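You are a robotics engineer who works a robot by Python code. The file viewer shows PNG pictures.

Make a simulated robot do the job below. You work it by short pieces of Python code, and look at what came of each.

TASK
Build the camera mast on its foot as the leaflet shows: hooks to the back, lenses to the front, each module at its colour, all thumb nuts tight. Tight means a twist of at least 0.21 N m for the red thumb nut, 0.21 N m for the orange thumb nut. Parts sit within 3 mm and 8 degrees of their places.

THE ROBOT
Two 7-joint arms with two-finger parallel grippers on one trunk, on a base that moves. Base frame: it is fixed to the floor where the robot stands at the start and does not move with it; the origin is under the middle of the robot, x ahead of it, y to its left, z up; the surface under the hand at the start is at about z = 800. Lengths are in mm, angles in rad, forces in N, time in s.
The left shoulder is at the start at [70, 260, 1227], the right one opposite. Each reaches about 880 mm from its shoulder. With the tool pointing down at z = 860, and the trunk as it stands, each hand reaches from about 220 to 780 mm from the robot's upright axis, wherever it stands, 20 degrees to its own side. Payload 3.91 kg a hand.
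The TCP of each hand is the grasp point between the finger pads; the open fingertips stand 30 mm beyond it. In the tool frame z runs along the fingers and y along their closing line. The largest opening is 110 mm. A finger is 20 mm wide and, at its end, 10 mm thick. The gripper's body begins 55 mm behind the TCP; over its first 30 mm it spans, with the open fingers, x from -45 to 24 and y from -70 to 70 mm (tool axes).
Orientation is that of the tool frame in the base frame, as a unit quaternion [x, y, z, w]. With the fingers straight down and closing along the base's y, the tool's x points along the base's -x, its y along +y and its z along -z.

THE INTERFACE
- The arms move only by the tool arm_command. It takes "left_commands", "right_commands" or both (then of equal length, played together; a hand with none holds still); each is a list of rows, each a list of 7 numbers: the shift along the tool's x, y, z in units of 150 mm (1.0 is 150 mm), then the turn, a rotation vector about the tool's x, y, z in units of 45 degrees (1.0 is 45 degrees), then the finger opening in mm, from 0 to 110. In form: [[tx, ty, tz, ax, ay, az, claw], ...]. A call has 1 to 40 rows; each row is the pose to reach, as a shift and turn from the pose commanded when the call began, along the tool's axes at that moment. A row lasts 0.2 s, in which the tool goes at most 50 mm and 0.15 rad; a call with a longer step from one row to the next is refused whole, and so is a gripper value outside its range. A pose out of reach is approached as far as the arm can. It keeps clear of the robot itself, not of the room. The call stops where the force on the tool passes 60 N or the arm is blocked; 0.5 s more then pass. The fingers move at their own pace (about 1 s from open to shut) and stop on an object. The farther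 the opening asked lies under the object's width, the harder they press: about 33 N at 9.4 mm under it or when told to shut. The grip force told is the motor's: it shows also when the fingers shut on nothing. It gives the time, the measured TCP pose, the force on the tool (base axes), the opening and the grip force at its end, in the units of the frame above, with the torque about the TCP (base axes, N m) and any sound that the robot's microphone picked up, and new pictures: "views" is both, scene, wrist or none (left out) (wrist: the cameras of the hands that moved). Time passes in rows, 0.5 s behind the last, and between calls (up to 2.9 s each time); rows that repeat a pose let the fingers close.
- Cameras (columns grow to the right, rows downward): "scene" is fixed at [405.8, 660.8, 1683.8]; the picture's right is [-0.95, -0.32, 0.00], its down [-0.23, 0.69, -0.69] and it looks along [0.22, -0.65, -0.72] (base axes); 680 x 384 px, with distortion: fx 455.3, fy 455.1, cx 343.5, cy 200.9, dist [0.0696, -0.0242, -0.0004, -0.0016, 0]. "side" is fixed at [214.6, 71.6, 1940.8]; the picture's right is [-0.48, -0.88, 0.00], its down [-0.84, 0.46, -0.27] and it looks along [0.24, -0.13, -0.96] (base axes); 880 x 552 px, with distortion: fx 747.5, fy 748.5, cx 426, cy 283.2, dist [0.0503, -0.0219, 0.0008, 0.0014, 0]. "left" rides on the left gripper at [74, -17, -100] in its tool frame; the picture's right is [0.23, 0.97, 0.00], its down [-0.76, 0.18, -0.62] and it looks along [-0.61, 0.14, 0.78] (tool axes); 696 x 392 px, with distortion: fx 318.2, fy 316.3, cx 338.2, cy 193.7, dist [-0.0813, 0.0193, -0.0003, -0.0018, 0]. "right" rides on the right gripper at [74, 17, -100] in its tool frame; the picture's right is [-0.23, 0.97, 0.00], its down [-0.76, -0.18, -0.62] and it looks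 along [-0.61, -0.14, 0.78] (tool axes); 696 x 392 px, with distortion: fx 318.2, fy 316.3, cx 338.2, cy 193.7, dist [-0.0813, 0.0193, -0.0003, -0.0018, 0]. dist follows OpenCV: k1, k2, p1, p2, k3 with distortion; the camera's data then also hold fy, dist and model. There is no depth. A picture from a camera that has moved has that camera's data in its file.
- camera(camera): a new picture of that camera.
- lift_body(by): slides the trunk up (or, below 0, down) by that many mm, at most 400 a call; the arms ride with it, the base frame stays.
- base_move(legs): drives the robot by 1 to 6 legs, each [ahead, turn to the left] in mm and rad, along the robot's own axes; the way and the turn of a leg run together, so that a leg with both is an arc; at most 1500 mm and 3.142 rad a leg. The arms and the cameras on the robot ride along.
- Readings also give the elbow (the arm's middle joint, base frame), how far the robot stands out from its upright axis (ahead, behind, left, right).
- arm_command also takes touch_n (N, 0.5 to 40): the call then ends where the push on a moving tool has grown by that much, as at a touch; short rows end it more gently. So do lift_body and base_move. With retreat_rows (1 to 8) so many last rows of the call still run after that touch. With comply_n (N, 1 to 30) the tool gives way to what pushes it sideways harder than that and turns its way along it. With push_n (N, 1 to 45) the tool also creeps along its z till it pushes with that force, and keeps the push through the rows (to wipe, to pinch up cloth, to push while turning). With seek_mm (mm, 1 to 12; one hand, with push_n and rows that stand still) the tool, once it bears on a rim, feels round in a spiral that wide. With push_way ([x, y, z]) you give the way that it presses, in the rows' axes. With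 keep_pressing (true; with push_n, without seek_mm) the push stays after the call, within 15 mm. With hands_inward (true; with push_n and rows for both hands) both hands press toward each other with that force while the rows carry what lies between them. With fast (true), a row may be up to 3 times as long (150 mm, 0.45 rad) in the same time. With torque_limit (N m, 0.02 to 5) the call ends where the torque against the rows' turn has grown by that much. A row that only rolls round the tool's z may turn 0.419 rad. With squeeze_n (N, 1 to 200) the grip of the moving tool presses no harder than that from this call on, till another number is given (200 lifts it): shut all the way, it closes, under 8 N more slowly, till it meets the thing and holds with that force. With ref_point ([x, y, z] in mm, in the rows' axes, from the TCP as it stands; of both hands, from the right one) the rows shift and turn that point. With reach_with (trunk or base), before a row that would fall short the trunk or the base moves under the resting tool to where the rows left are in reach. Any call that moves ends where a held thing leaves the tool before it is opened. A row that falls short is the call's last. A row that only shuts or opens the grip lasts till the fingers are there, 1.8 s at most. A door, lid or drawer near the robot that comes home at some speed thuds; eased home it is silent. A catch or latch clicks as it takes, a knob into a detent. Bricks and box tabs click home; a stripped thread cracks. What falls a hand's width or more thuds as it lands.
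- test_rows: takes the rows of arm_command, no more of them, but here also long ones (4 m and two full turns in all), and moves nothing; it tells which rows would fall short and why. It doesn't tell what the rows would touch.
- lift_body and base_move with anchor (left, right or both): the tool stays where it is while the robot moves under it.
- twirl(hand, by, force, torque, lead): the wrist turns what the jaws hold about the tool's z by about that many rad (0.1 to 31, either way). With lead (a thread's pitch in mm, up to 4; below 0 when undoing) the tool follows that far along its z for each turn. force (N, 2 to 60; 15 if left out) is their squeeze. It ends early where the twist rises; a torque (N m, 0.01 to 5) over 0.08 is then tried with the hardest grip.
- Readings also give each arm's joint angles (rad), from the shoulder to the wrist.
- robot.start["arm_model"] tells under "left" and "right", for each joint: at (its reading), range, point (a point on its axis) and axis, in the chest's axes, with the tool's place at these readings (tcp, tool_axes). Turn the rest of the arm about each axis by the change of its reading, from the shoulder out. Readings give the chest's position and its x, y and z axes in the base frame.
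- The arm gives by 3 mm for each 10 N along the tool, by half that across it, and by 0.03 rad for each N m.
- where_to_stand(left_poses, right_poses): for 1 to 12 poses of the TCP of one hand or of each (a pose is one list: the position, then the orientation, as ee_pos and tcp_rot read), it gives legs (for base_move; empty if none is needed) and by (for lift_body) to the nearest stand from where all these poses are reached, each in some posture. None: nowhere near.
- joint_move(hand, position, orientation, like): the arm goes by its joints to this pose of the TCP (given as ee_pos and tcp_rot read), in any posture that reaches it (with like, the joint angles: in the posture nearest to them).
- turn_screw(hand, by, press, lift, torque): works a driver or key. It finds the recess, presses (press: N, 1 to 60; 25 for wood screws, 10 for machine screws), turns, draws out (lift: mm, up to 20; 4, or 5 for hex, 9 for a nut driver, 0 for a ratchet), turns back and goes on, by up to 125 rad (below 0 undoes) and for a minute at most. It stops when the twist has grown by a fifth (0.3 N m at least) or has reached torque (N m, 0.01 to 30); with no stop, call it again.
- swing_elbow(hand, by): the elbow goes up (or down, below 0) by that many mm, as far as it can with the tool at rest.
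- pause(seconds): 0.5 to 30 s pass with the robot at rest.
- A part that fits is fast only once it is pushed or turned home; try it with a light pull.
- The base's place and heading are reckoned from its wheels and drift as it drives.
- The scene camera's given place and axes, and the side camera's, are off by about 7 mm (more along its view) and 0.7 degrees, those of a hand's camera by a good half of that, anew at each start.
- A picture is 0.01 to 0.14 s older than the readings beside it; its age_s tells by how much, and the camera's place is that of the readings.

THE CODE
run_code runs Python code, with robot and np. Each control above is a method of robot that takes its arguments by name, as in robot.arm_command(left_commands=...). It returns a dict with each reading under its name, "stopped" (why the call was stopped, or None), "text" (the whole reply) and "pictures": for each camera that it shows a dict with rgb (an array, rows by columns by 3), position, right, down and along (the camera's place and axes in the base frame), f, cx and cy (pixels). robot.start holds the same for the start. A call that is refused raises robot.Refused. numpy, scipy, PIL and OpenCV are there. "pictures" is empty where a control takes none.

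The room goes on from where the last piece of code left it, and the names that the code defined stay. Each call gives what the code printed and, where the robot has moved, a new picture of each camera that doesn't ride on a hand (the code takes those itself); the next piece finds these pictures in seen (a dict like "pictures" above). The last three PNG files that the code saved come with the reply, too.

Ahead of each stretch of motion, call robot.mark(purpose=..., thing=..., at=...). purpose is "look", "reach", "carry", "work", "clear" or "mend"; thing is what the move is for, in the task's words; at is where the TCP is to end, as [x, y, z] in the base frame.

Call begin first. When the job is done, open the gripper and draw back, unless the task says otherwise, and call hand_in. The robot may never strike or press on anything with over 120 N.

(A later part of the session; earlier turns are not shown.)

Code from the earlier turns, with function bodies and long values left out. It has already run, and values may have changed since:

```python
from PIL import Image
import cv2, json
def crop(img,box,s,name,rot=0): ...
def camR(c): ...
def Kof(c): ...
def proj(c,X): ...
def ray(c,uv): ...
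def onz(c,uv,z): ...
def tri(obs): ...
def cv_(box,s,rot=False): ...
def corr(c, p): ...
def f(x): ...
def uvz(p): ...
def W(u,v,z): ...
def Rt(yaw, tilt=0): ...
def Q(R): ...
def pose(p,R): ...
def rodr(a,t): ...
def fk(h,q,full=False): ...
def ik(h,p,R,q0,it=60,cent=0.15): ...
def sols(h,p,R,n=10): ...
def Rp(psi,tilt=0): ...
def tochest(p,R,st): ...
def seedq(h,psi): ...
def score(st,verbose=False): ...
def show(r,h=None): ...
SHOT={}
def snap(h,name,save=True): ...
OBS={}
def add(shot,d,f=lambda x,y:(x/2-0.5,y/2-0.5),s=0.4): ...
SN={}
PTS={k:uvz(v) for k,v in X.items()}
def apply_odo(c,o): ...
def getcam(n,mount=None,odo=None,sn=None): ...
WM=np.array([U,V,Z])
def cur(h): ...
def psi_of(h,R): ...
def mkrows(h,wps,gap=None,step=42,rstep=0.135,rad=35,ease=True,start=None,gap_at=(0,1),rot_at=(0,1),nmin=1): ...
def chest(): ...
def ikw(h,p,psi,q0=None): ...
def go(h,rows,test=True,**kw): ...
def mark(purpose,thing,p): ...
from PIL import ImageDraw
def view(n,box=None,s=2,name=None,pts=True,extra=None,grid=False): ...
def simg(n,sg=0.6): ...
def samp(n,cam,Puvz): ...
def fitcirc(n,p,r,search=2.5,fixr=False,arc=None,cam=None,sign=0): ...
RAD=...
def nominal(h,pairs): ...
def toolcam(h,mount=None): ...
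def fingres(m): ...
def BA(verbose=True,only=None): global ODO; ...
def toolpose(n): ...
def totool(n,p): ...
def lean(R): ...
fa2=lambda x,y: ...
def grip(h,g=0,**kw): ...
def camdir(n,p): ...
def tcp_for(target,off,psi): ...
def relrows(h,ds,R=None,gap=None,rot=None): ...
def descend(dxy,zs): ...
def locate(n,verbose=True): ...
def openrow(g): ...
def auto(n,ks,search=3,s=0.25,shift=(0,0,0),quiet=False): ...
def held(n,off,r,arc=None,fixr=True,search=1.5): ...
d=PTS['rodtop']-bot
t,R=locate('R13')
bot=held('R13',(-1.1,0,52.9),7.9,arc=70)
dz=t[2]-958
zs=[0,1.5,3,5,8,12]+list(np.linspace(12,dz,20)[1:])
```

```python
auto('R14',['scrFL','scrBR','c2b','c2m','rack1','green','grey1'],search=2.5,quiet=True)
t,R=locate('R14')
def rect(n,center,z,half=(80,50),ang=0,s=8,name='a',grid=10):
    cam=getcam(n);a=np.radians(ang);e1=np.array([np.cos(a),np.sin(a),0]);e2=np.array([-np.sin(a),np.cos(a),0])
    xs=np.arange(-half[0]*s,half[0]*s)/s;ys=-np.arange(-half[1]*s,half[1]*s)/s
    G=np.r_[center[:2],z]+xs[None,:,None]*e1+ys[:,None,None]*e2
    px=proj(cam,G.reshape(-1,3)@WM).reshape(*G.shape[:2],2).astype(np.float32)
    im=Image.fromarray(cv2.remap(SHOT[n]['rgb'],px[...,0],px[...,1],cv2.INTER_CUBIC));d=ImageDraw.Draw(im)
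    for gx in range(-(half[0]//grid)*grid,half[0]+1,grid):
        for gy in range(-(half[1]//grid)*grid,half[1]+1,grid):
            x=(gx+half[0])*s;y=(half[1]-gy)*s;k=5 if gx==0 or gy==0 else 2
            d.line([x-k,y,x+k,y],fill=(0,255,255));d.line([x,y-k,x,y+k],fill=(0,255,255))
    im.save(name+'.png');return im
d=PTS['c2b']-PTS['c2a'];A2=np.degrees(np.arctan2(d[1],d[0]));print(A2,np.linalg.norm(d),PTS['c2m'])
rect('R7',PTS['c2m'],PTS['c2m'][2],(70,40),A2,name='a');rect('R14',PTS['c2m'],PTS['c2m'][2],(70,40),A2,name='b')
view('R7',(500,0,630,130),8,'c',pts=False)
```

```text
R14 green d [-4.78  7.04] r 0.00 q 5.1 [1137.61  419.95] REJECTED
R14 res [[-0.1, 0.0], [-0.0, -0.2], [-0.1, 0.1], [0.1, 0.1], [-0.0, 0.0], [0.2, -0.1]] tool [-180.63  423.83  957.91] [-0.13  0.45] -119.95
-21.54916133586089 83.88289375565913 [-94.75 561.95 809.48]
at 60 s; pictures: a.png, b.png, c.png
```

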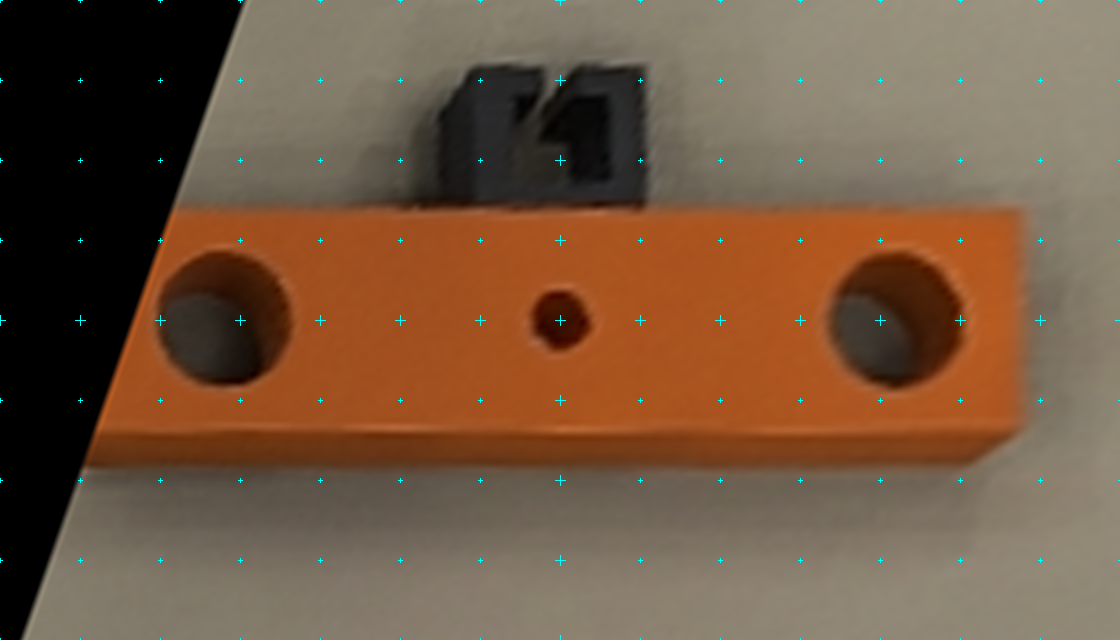

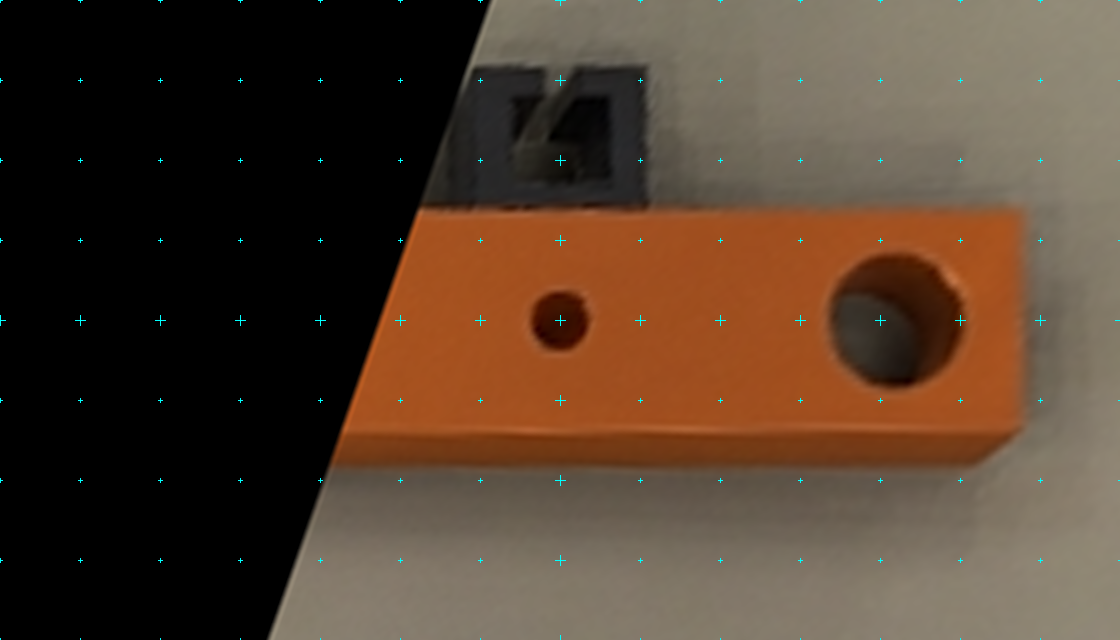

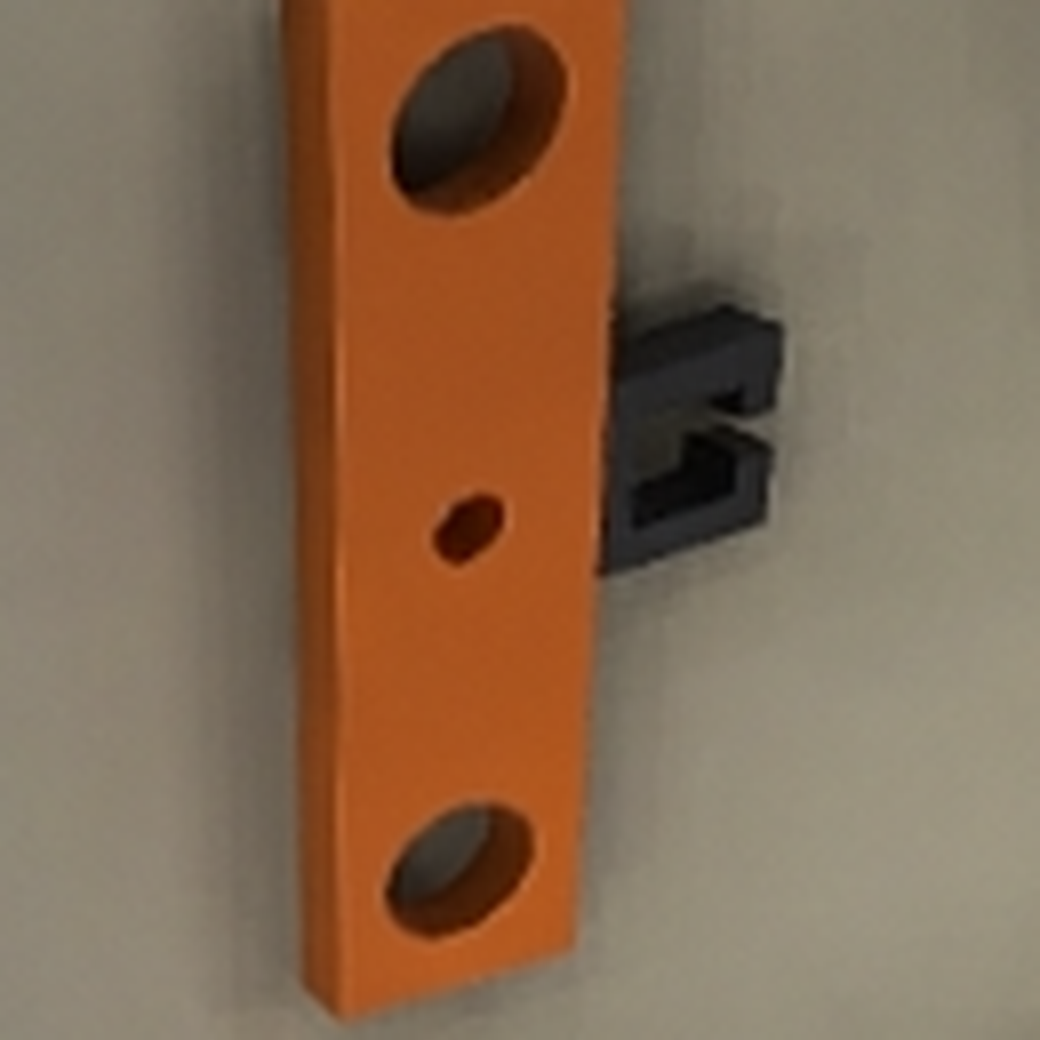

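```python
def axes(psi):
    R=Rp(psi);return uvz(R[:,0]),uvz(R[:,1])
ps=-90+A2;ex,ey=axes(ps);g=PTS['c2m']+9*ey;g[2]=832.5;print(g,ps)
mark('clear','white spacer',(t[0],t[1],1050))
r=grip('right',26)
snap('left','L11',False);snap('right','R15',False)
mark('reach','first cross piece',g)
r=go('right',mkrows('right',[(t[0],t[1],1062),(g[0]-15,g[1]-25,1040),(g[0],g[1],900),(g[0],g[1],g[2],ps)],gap=(26,64),gap_at=(.35,.8),rot_at=(.3,.8),start=(t,R),step=36,rad=32))
snap('right','R16',False);view('R16');view('L11',(280,50,440,250),5,'b',pts=False)
```

```text
[-91.44 570.32 832.5 ] -111.54916133586089
t=61.7 stopped=None
 right: uvz=[-180.29  423.56  957.4 ] psi=-120.04 lean=[-0.22  0.42] F=[ 0.31  0.04 -0.6 ] tq=[0.0, 0.0, 0.02] gap=25.8 gf=0.0 q=[1.693, -0.066, -1.993, 1.883, -1.121, -0.017, -1.002]
 extra={'left_mean force': [-0.17, -0.18, -0.03], 'right_mean force': [1.03, 0.36, 0.08], "right joints allow a turn about the tool's z of": [4.014, -2.094]}
["right joints allow a turn about the tool's z of: [4.014, -2.094]"]
t=65.7 stopped=None
 right: uvz=[-91.68 567.56 831.7 ] psi=-111.41 lean=[ 0.17 -0.32] F=[0.4  0.08 0.4 ] tq=[0.03, -0.02, 0.01] gap=63.9 gf=0.1 q=[1.435, -0.106, -2.217, 1.028, -0.958, 0.188, -1.834]
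 extra={"right joints allow a turn about the tool's z of": [5.411, -1.396]}
["right joints allow a turn about the tool's z of: [5.411, -1.396]"]
at 66 s; pictures: scene, side, R16.png, b.png
```

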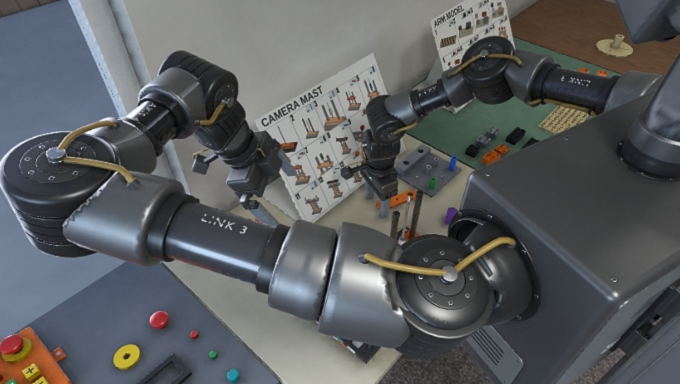

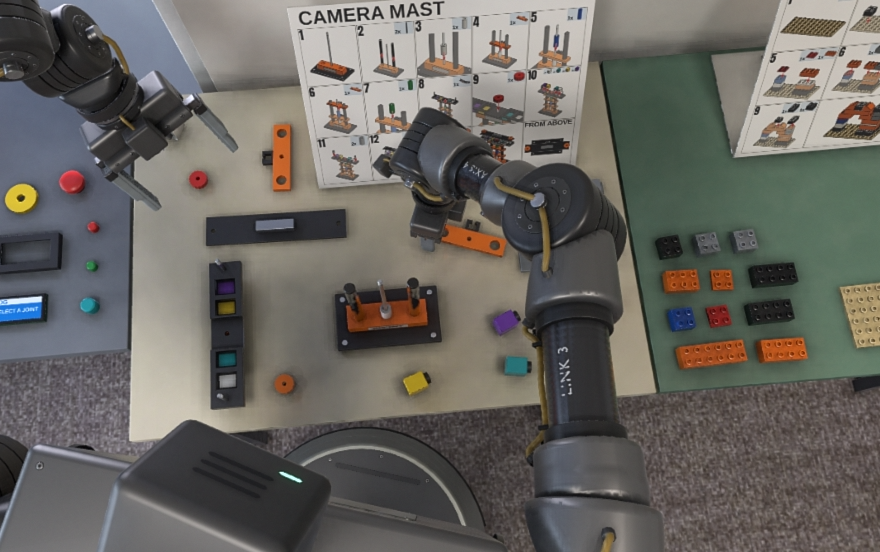

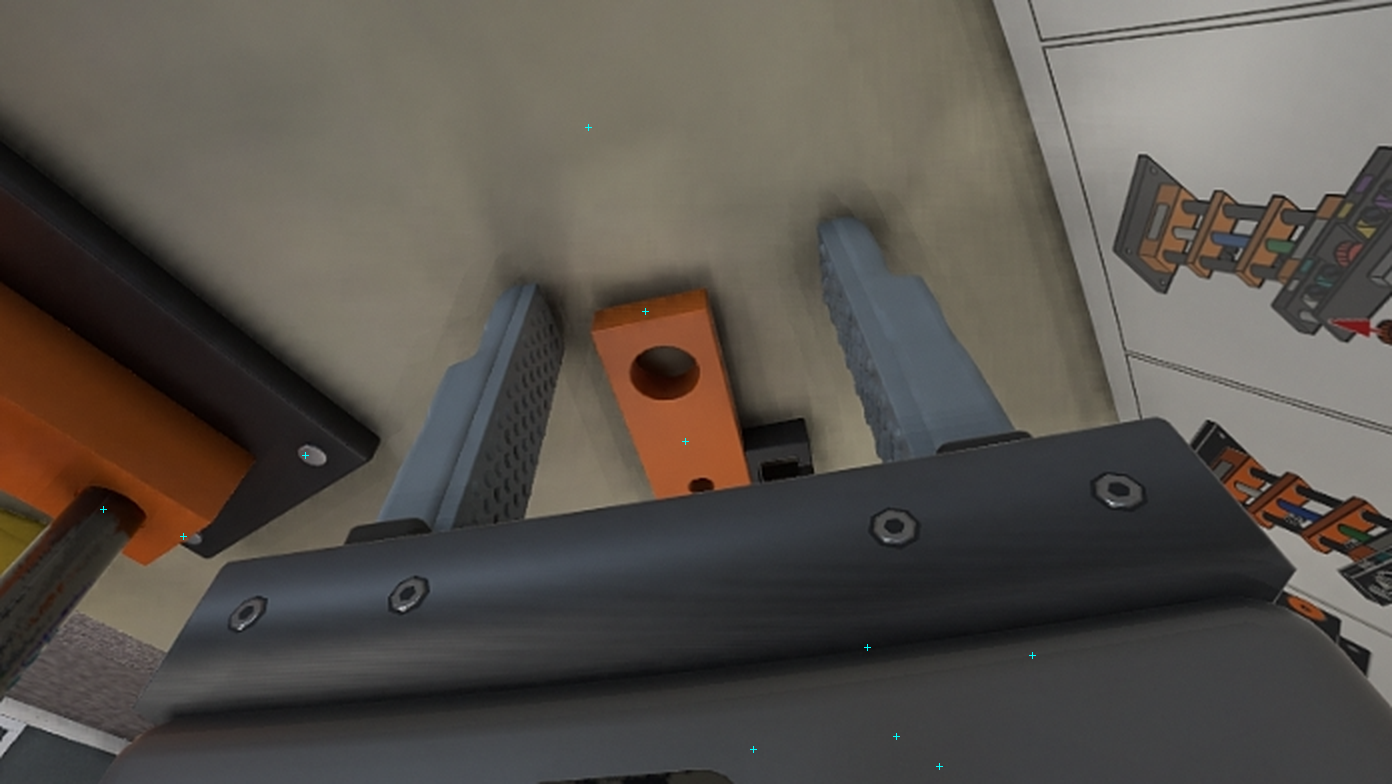

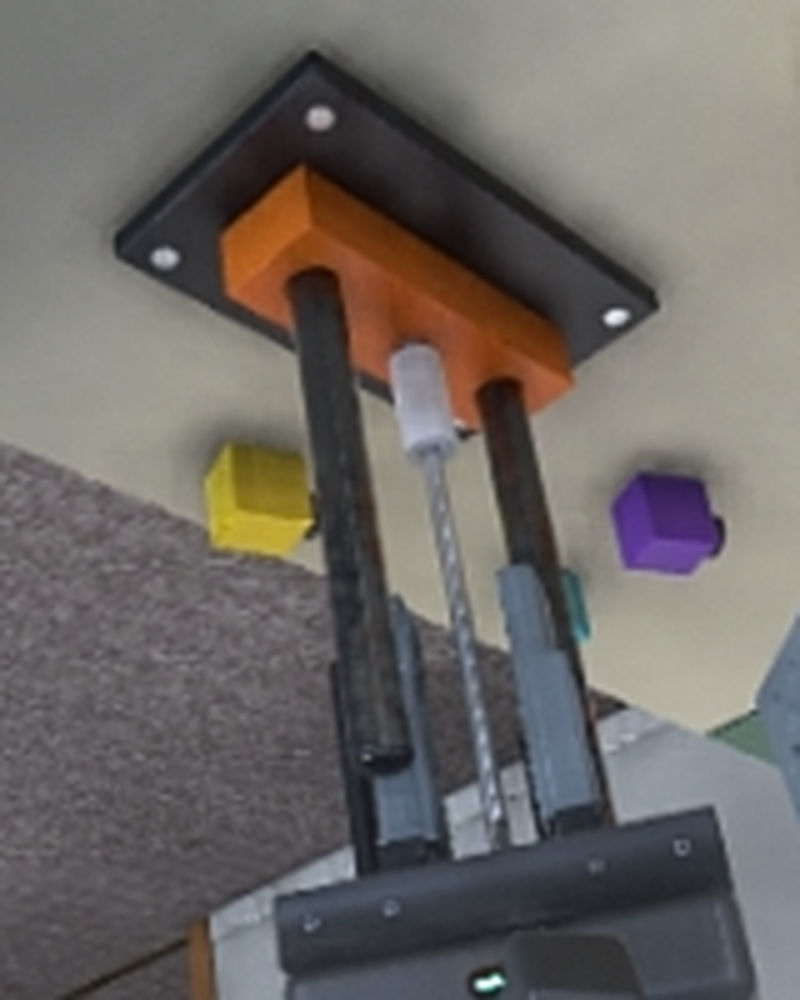

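```python
auto('R16',['scrBR'],search=3);t,R=locate('R16')
cam=getcam('R16')
a0=uvz(onz(cam,(664.5/2-.5,372.5/2-.5),809.5));m0=uvz(onz(cam,(701/2-.5,486/2-.5),809.5))
ca,ra,q,_=fitcirc('R16',a0,8.4,1.5);print(ca,ra,q,m0)
e=[uvz(onz(cam,(x/2-.5,y/2-.5),809.5)) for x,y in[(593.5,331),(709,306),(654,498),(750.5,483)]]
print([totool('R16',p) for p in e+[ca,m0]])
SHOT['S1']=dict(seen['side']);SHOT['S1']['hand']='side'
view('S1',(380,170,560,290),7,'a')
view('L11',(400,20,560,140),7,'b')
rect('R16',ca+(20,-8,0),809.5,(60,45),A2,name='c')
```

```text
R16 scrBR d [1.11 1.47] r 3.81 q 8.1 [312.42 455.61] 
R16 res [[-0.0, -0.0]] tool [-91.12 568.29 830.63] [ 0.26 -0.43] -111.47
[-78.54 554.13 809.5 ] 8.486975792085167 7.479075814139949 [-39.64 539.19 809.5 ]
[array([ -0.78, -21.51,  21.25]), array([-0.12,  5.83, 21.1 ]), array([-60.44, -22.43,  21.67]), array([-60.35,   5.79,  21.52]), array([-16.74,  -8.46,  21.29]), array([-58.41,  -8.13,  21.58])]
at 66 s; pictures: a.png, b.png, c.png
```

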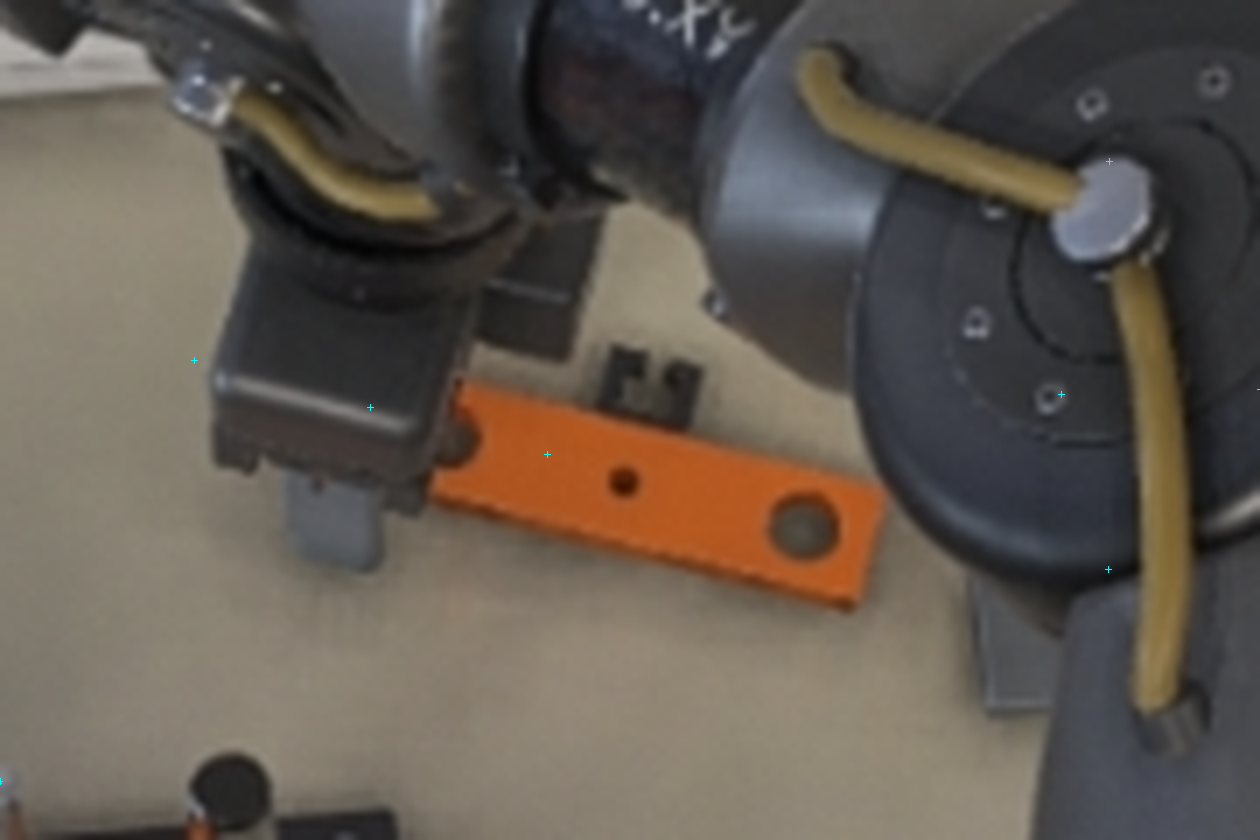

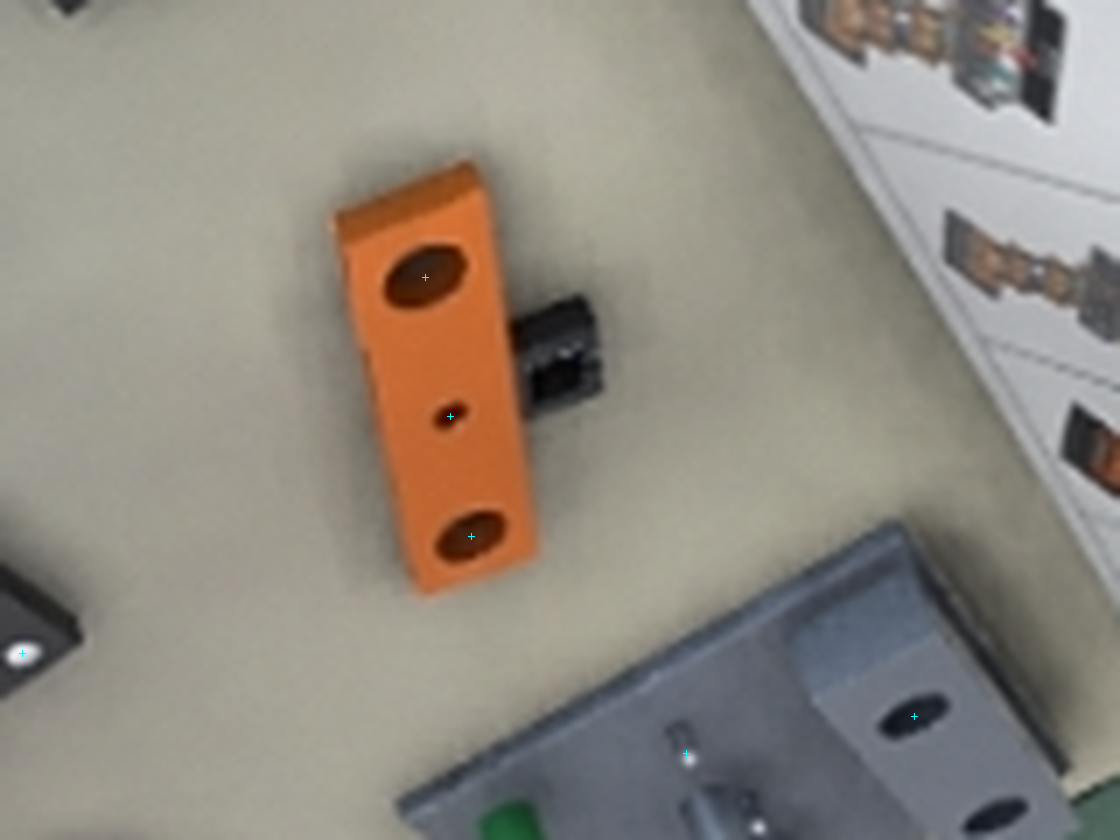

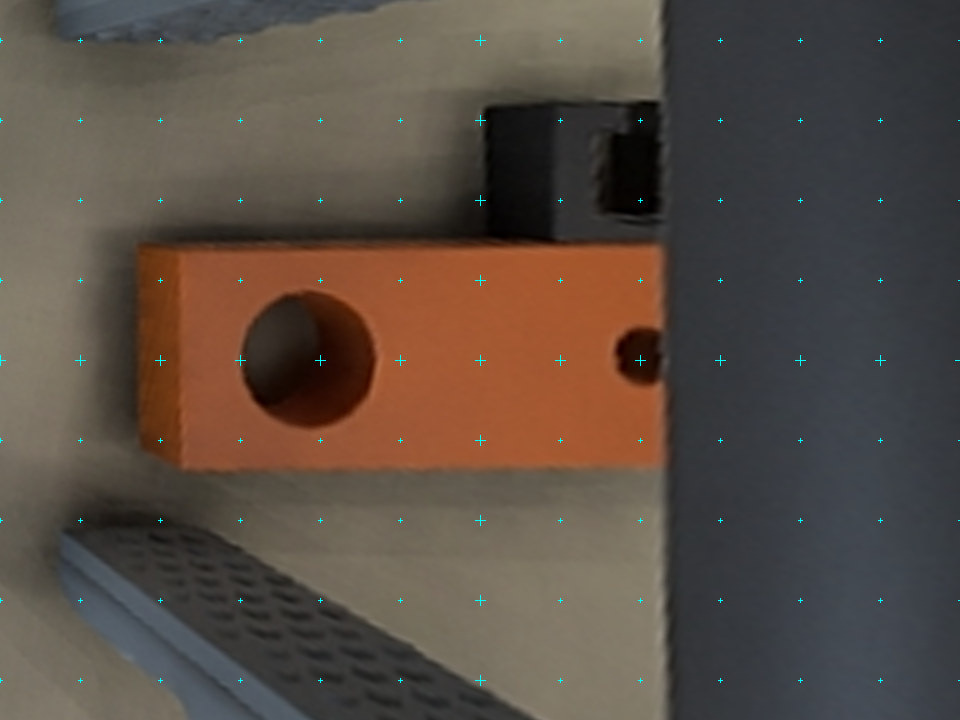

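```python
cS=getcam('S1');f=cv_((380,170,560,290),7)
mS=uvz(onz(cS,f(623,481),809.5));bS=uvz(onz(cS,f(804,526),809.5));print(mS,bS)
dd=bS-ca;An=np.degrees(np.arctan2(dd[1],dd[0]));print(An,np.linalg.norm(dd))
An=-21.4;cm=ca+42*np.array([np.cos(np.radians(An)),np.sin(np.radians(An)),0])
ps=-90+An;ex,ey=axes(ps);g=cm+9*ey;g[2]=831.3;print(cm,g)
mark('mend','first cross piece',g)
mid=(t+g)/2+(0,0,7)
r=go('right',mkrows('right',[mid,(*g,ps)],start=(t,R),step=18,rad=25))
snap('right','R17',False);view('R17',pts=False)
```

```text
[-39.34 538.53 809.5 ] [  0.26 523.76 809.5 ]
-21.07557049371959 84.45119399252371
[-39.43 538.81 809.5 ] [-36.15 547.19 831.3 ]
t=67.2 stopped=None
 right: uvz=[-35.76 545.89 831.5 ] psi=-111.56 lean=[-0.08  0.08] F=[ 1.08  0.06 -0.9 ] tq=[-0.03, 0.01, -0.03] gap=63.9 gf=0.1 q=[1.463, 0.056, -2.213, 1.204, -0.92, 0.113, -1.848]
 extra={"right joints allow a turn about the tool's z of": [5.236, -1.396]}
["right joints allow a turn about the tool's z of: [5.236, -1.396]"]
at 67 s; pictures: scene, side, R17.png
```

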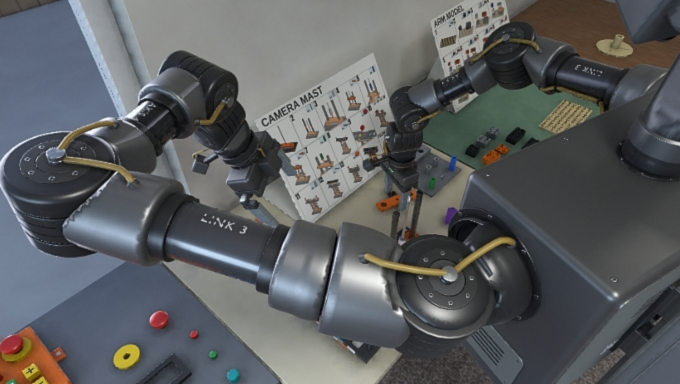

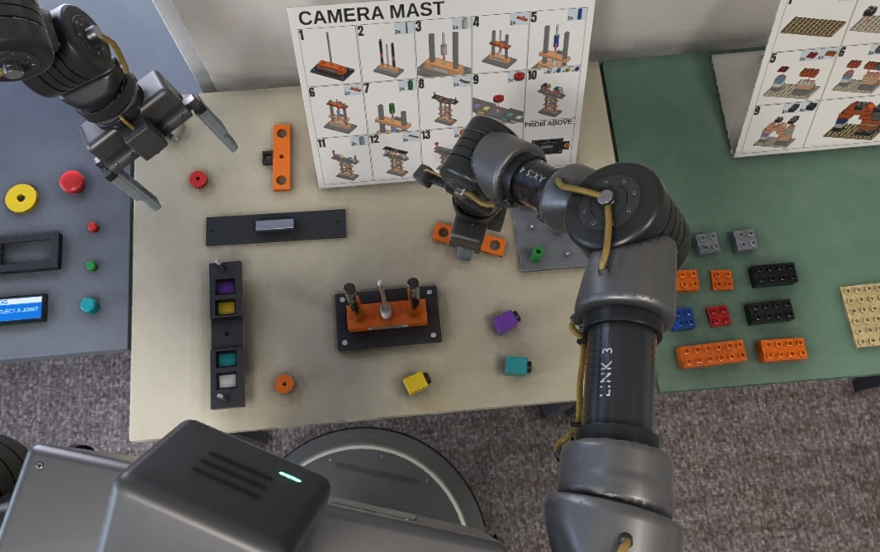

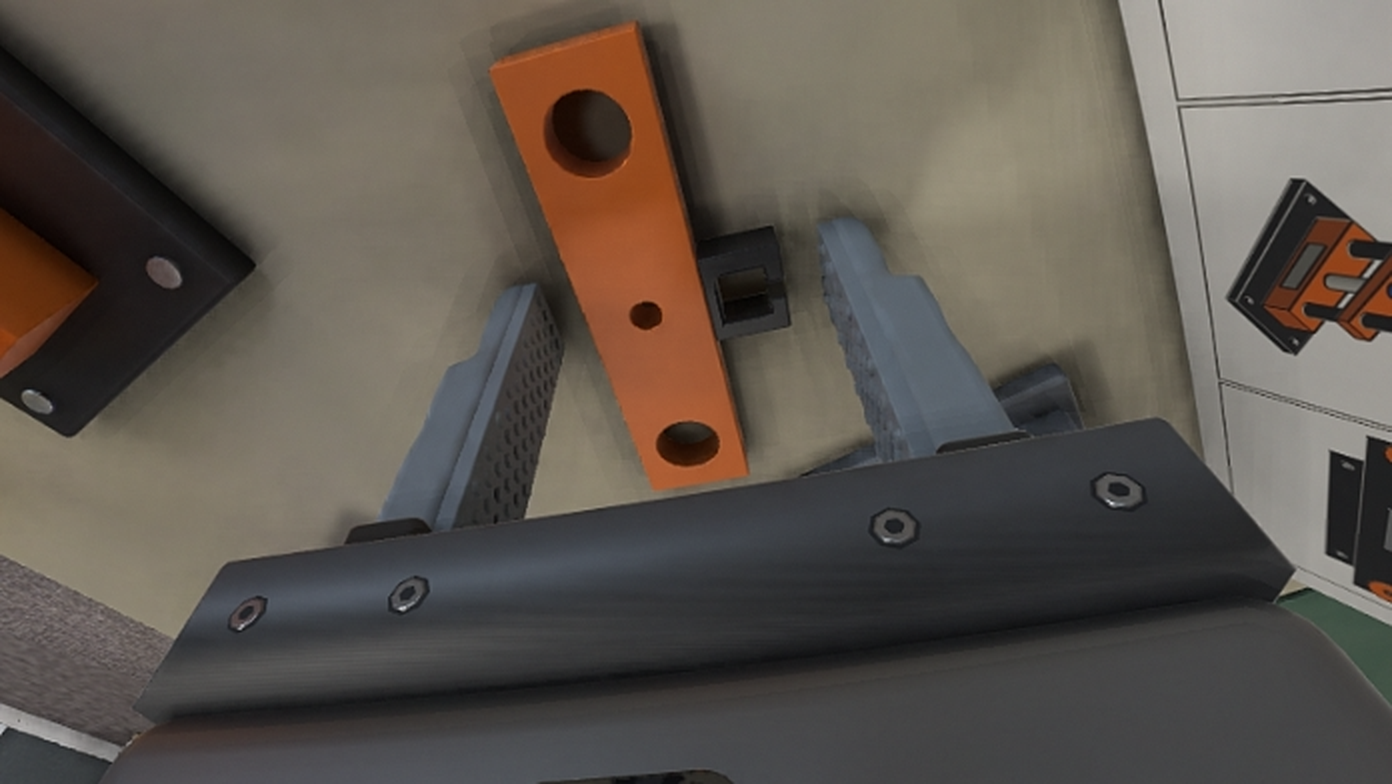

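```python
auto('R17',['scrBR','scrFR'],search=3);t,R=locate('R17')
PTS['ptL']=np.r_[PTS['sockL'][:2],987.];PTS['ptR']=np.r_[PTS['sockR'][:2],987.];RAD['ptL']=RAD['ptR']=6.6
auto('R12',['ptL'],search=2);auto('R13',['ptL'],search=2);auto('R14',['ptL'],search=2,s=0.4)
def crossfit(n,off,z):
    t,R=toolpose(n);out=[]
    for dx,rr in((42,8.4),(0,3.6),(-42,8.4)):
        p=t+uvz(R@np.array([off[0]+dx,off[1],z]));c,r_,q,px=fitcirc(n,p,rr,2);out.append(totool(n,c));print(out[-1],'r %.2f q %.1f'%(r_,q))
    return np.array(out)
hz=t[2]-809.5;print(hz);H=crossfit('R17',(0,-9),hz)
r=grip('right',0)
snap('right','R18',False);SN['R18']=SN['R17'];H=crossfit('R18',(0,-9),hz)
dF=PTS['sockR']-PTS['sockL'];print(np.degrees(np.arctan2(dF[1],dF[0])),[np.degrees(np.arctan2(*(PTS[a]-PTS[b])[1::-1])) for a,b in(('scrBR','scrBL'),('scrFR','scrFL'))])
```

```text
R17 scrBR d [-0.42 -0.05] r 3.83 q 7.8 [164.   273.19] 
R17 scrFR d [-0.51  0.04] r 3.92 q 8.5 [ 36.98 402.04] 
R17 res [[0.0, -0.0], [0.0, 0.0]] tool [-35.93 546.85 831.27] [-0.03  0.16] -111.36
R12 ptL d [ 0.11 -1.15] r 6.91 q 6.1 [586.01  92.09] 
R13 ptL d [ 0.41 -0.23] r 7.30 q 7.3 [576.89 114.16] REJECTED
R14 ptL d [ 0.94 -1.95] r 6.65 q 5.3 [480.99 329.67] 
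21.773909091070436
[42.06 -9.1  21.77] r 8.38 q 7.2
[ 0.15 -8.72 21.77] r 3.73 q 8.2
[-41.82  -8.23  21.78] r 8.46 q 7.9
t=68.4 stopped=None
 right: uvz=[-36.34 546.17 831.7 ] psi=-111.56 lean=[-0.08  0.08] F=[0.76 0.02 0.5 ] tq=[0.01, 0.02, 0.02] gap=45.6 gf=33.1 q=[1.463, 0.052, -2.213, 1.203, -0.922, 0.113, -1.848]
 extra={'left_mean force': [-0.25, 0.22, -0.05], 'right_mean force': [-0.33, 0.12, 0.32], "right joints allow a turn about the tool's z of": [5.236, -1.396]}
["right joints allow a turn about the tool's z of: [5.236, -1.396]"]
[42.04 -9.56 21.77] r 8.37 q 7.1
[ 0.1  -9.18 21.77] r 3.74 q 7.7
[-41.88  -8.75  21.77] r 8.47 q 7.7
-0.35892532504661523 [np.float64(-0.5955778226495964), np.float64(-0.44007578800247094)]
at 68 s; pictures: scene, side
```

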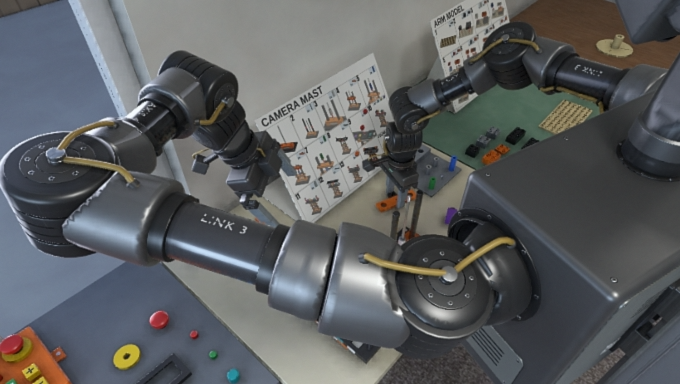

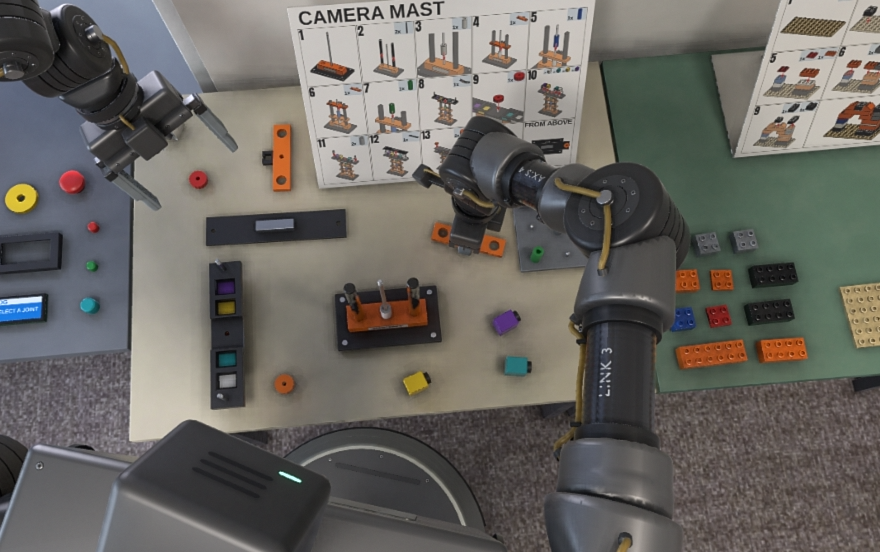

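```python
COFF=np.array([0.1,-9.18,31.8]);FA=-0.48
ps=-90+FA-0.55
tg=tcp_for(PTS['rodtop']+(0,0,12),COFF,ps);print(tg)
mark('carry','first cross piece',tg)
r=go('right',mkrows('right',[(t[0],t[1],880),(-95,520,1056),(tg[0]+15,tg[1]+18,1056),(*tg,ps)],start=(t,R),step=36,rad=40))
snap('right','R19',False);snap('left','L12',False);view('R19');view('L12',(280,50,480,280),4.5,'b',pts=False)
```

```text
[-179.07  432.62 1052.6 ]
t=71.5 stopped=None
 right: uvz=[-179.43  433.34 1052.8 ] psi=-91.09 lean=[ 0.1  -0.06] F=[-0.19 -0.31  0.  ] tq=[-0.02, -0.01, -0.03] gap=45.6 gf=32.8 q=[1.899, -0.035, -1.887, 1.932, -1.154, 0.195, -1.473]
 extra={"right joints allow a turn about the tool's z of": [4.538, -1.571]}
["right joints allow a turn about the tool's z of: [4.538, -1.571]"]
at 71 s; pictures: scene, side, R19.png, b.png
```

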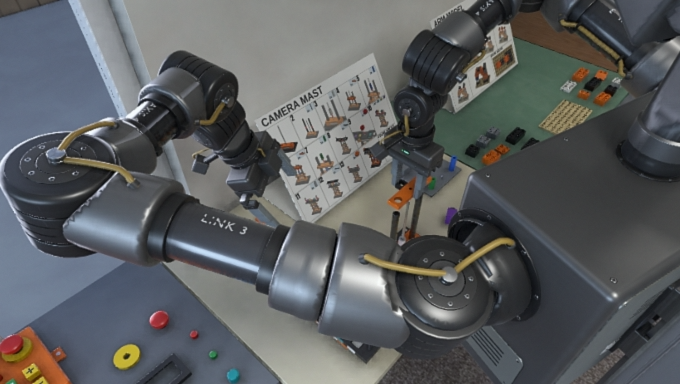

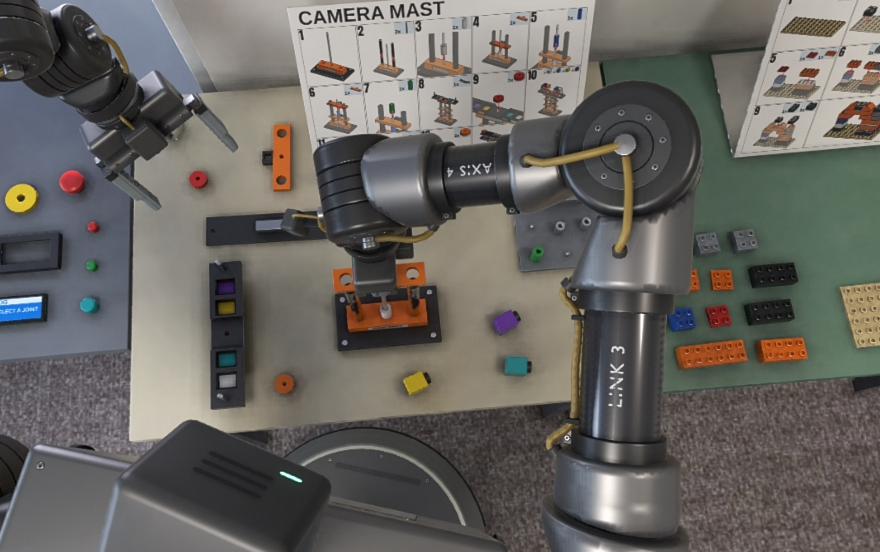

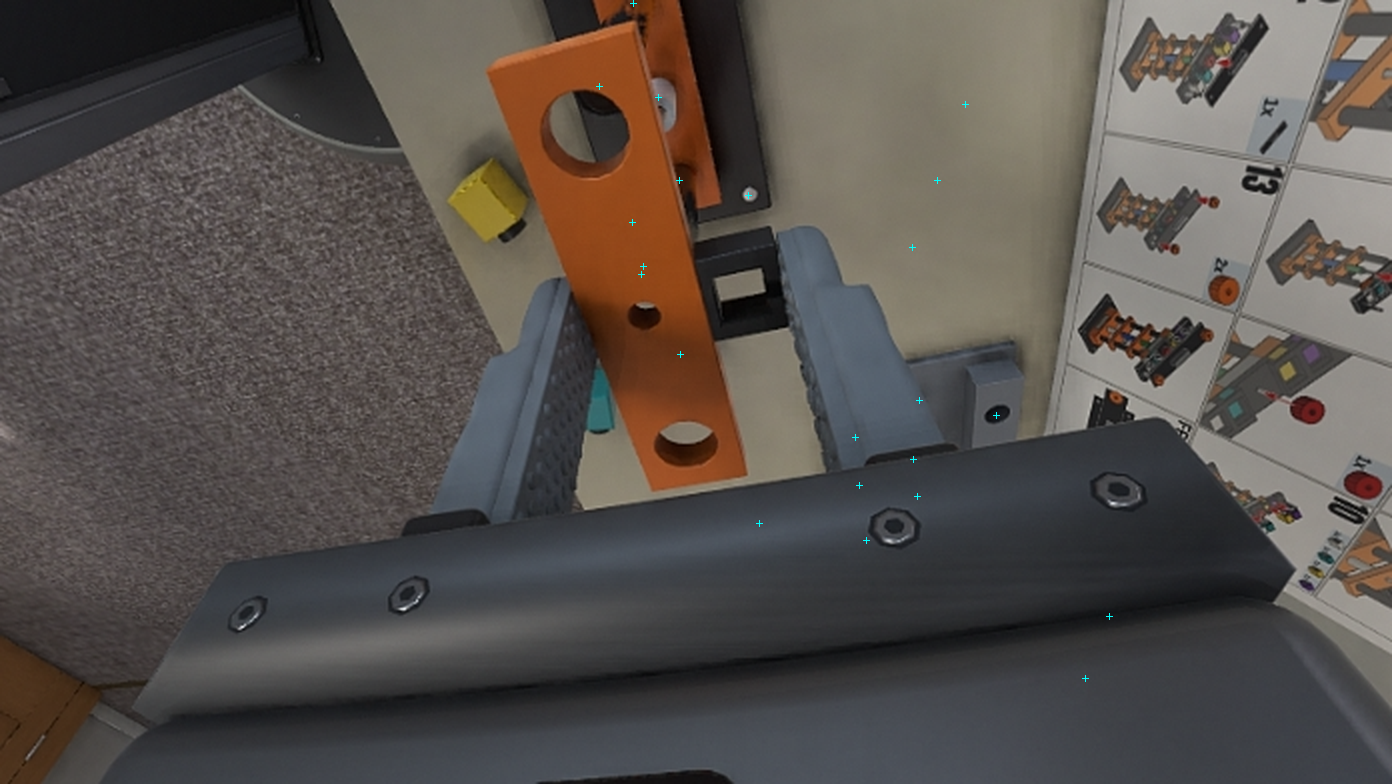

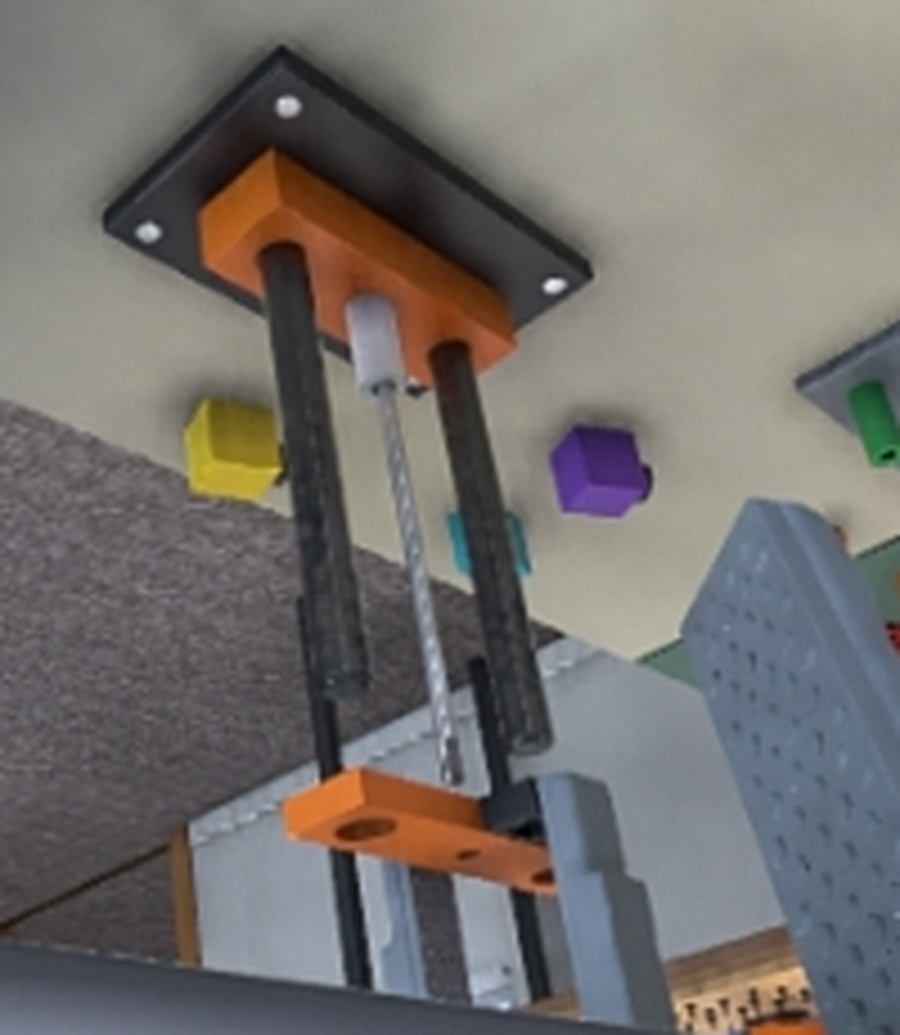

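```python
def poleobs(n,k,s=0.25,half=85,search=2):
    a=camdir(n,PTS[k])+180;c,r_,q,px=fitcirc(n,PTS[k],7.95,search,fixr=True,arc=(a-half,a+half));print(n,k,c-PTS[k],round(q,1));OBS[(n,k)]=(px,s)
PTS['ptL']=np.r_[PTS['sockL'][:2],986.5]
for n in('R12','R13','R14'): poleobs(n,'ptL',half=110,s=0.25 if n!='R14' else 0.5)
auto('R19',['scrBR','rack1'],search=2.5)
sd=BA(only=['R12','R13','R14','R19']);print('ptL',PTS['ptL'],sd['ptL'],'sockL',PTS['sockL'],'rod',PTS['rodtop'])
view('R19',(255,25,335,105),12,'a',pts=False,extra={'a':PTS['ptL']+(7.95,0,0),'b':PTS['ptL']+(5.6,-5.6,0),'c':PTS['ptL']+(5.6,5.6,0)})
t,R=toolpose('R19');print(t,lean(R),psi_of('right',R));H=crossfit('R19',(0,-9.2),21.8)
auto('L12',['scrBL','scrFL','scrBR','or1','barM'],search=2,quiet=True);OBS[('L12','rodtop')]=(np.array(cv_((280,50,480,280),4.5)(452,779)),0.5);locate('L12')
for hh,rr in zip(H,(8.4,3.6,8.4)):
    p=t+uvz(R@hh);c,r_,q,px=fitcirc('L12',p,rr,2,fixr=True);print(p,c-p,q)
print(camdir('L12',PTS['rodtop']))
```

```text
R12 ptL [ 0.21 -0.06  0.  ] 7.8
R13 ptL [0.06 0.48 0.  ] 8.2
R14 ptL [ 0.62 -0.92  0.  ] 8.1
R19 scrBR d [-0.78  0.73] r 3.73 q 10.2 [749.96 194.42] 
R19 rack1 d [-1.31  0.24] r 8.54 q 7.9 [997.44 414.39] 
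left [ 2.09 -4.22 -3.96] [-0.54  0.23  0.23] sd [0.37 0.76 1.34] [0.11 0.1  0.1 ]
right [-1.14  0.97 -1.06] [-0.23  0.04 -0.06] sd [0.22 0.5  1.23] [0.08 0.07 0.08]
R12 rms 0.10 (array([-0.53, -0.92, -0.01]), array([-0.  , -0.03,  0.04])) []
R13 rms 0.11 (array([-0.71,  1.1 , -0.21]), array([ 0.04, -0.09, -0.01])) []
R14 rms 0.07 (array([-0.2 , -0.34, -0.51]), array([0.03, 0.04, 0.01])) []
R19 rms 0.04 (array([-0.17,  0.35,  0.  ]), array([-0.08, -0.01, -0.02])) []
ptL [-221.05  424.85  988.62] [0.58 0.63 1.55] sockL [-221.    424.13  833.07] rod [-179.25  423.82 1008.86]
[-179.06  434.09 1052.15] [ 0.18 -0.03] -91.05854488286616
[42.14 -9.67 21.8 ] r 8.45 q 6.6
[ 0.13 -9.17 21.8 ] r 3.69 q 6.1
[-41.95  -8.78  21.8 ] r 8.46 q 6.5
L12 res [[-0.0, -0.2], [-0.1, -0.0], [-0.0, 0.0], [-0.0, -0.0], [0.1, 0.0], [0.4, 0.7]] tool [-407.17  574.87 1095.51] [ 19.35 -13.62] 205.71
[-221.31  425.19 1030.23] [ 1.07 -1.2   0.  ] 5.622373178495745
[-179.29  424.91 1030.36] [ 1.84 -1.73  0.  ] 4.948703363951528
[-137.22  424.52 1030.49] [ 0.96 -0.88  0.  ] 4.331033252516519
142.77490856763552
at 71 s; pictures: a.png
```

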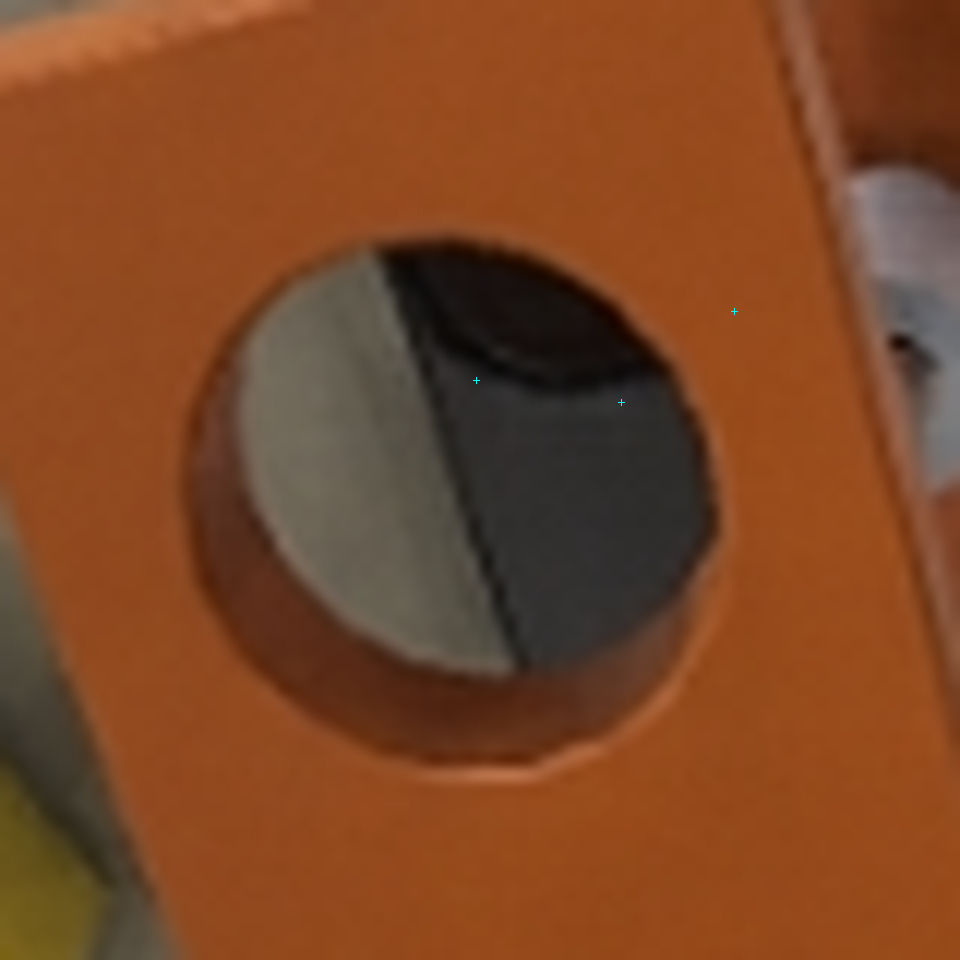

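```python
dz=t[2]-958
zs=[3,7,10,12.5,15,18,22,26,29,31.5,34,37,41]+list(np.linspace(41,dz,12)[1:])
ds=[(-0.2-0.008*max(0,z-30),-1.0+0.007*max(0,z-30),-z) for z in zs]
mark('carry','first cross piece',t+ds[-1])
r=go('right',relrows('right',ds,R),touch_n=12)
snap('right','R20',False);snap('left','L13',False);view('R20',(160,0,480,260),4,'a',pts=False);view('L13',(280,50,440,250),5,'b',pts=False)
```

```text
t=76.7 stopped=None
 right: uvz=[-179.46  433.65  959.  ] psi=-91.09 lean=[ 0.1  -0.06] F=[ 1.35  0.41 -1.  ] tq=[-0.01, -0.04, 0.0] gap=45.6 gf=33.1 q=[1.71, -0.077, -2.012, 1.848, -1.1, 0.016, -1.532]
 extra={"right joints allow a turn about the tool's z of": [4.538, -1.571]}
["right joints allow a turn about the tool's z of: [4.538, -1.571]"]
at 77 s; pictures: scene, side, a.png, b.png
```

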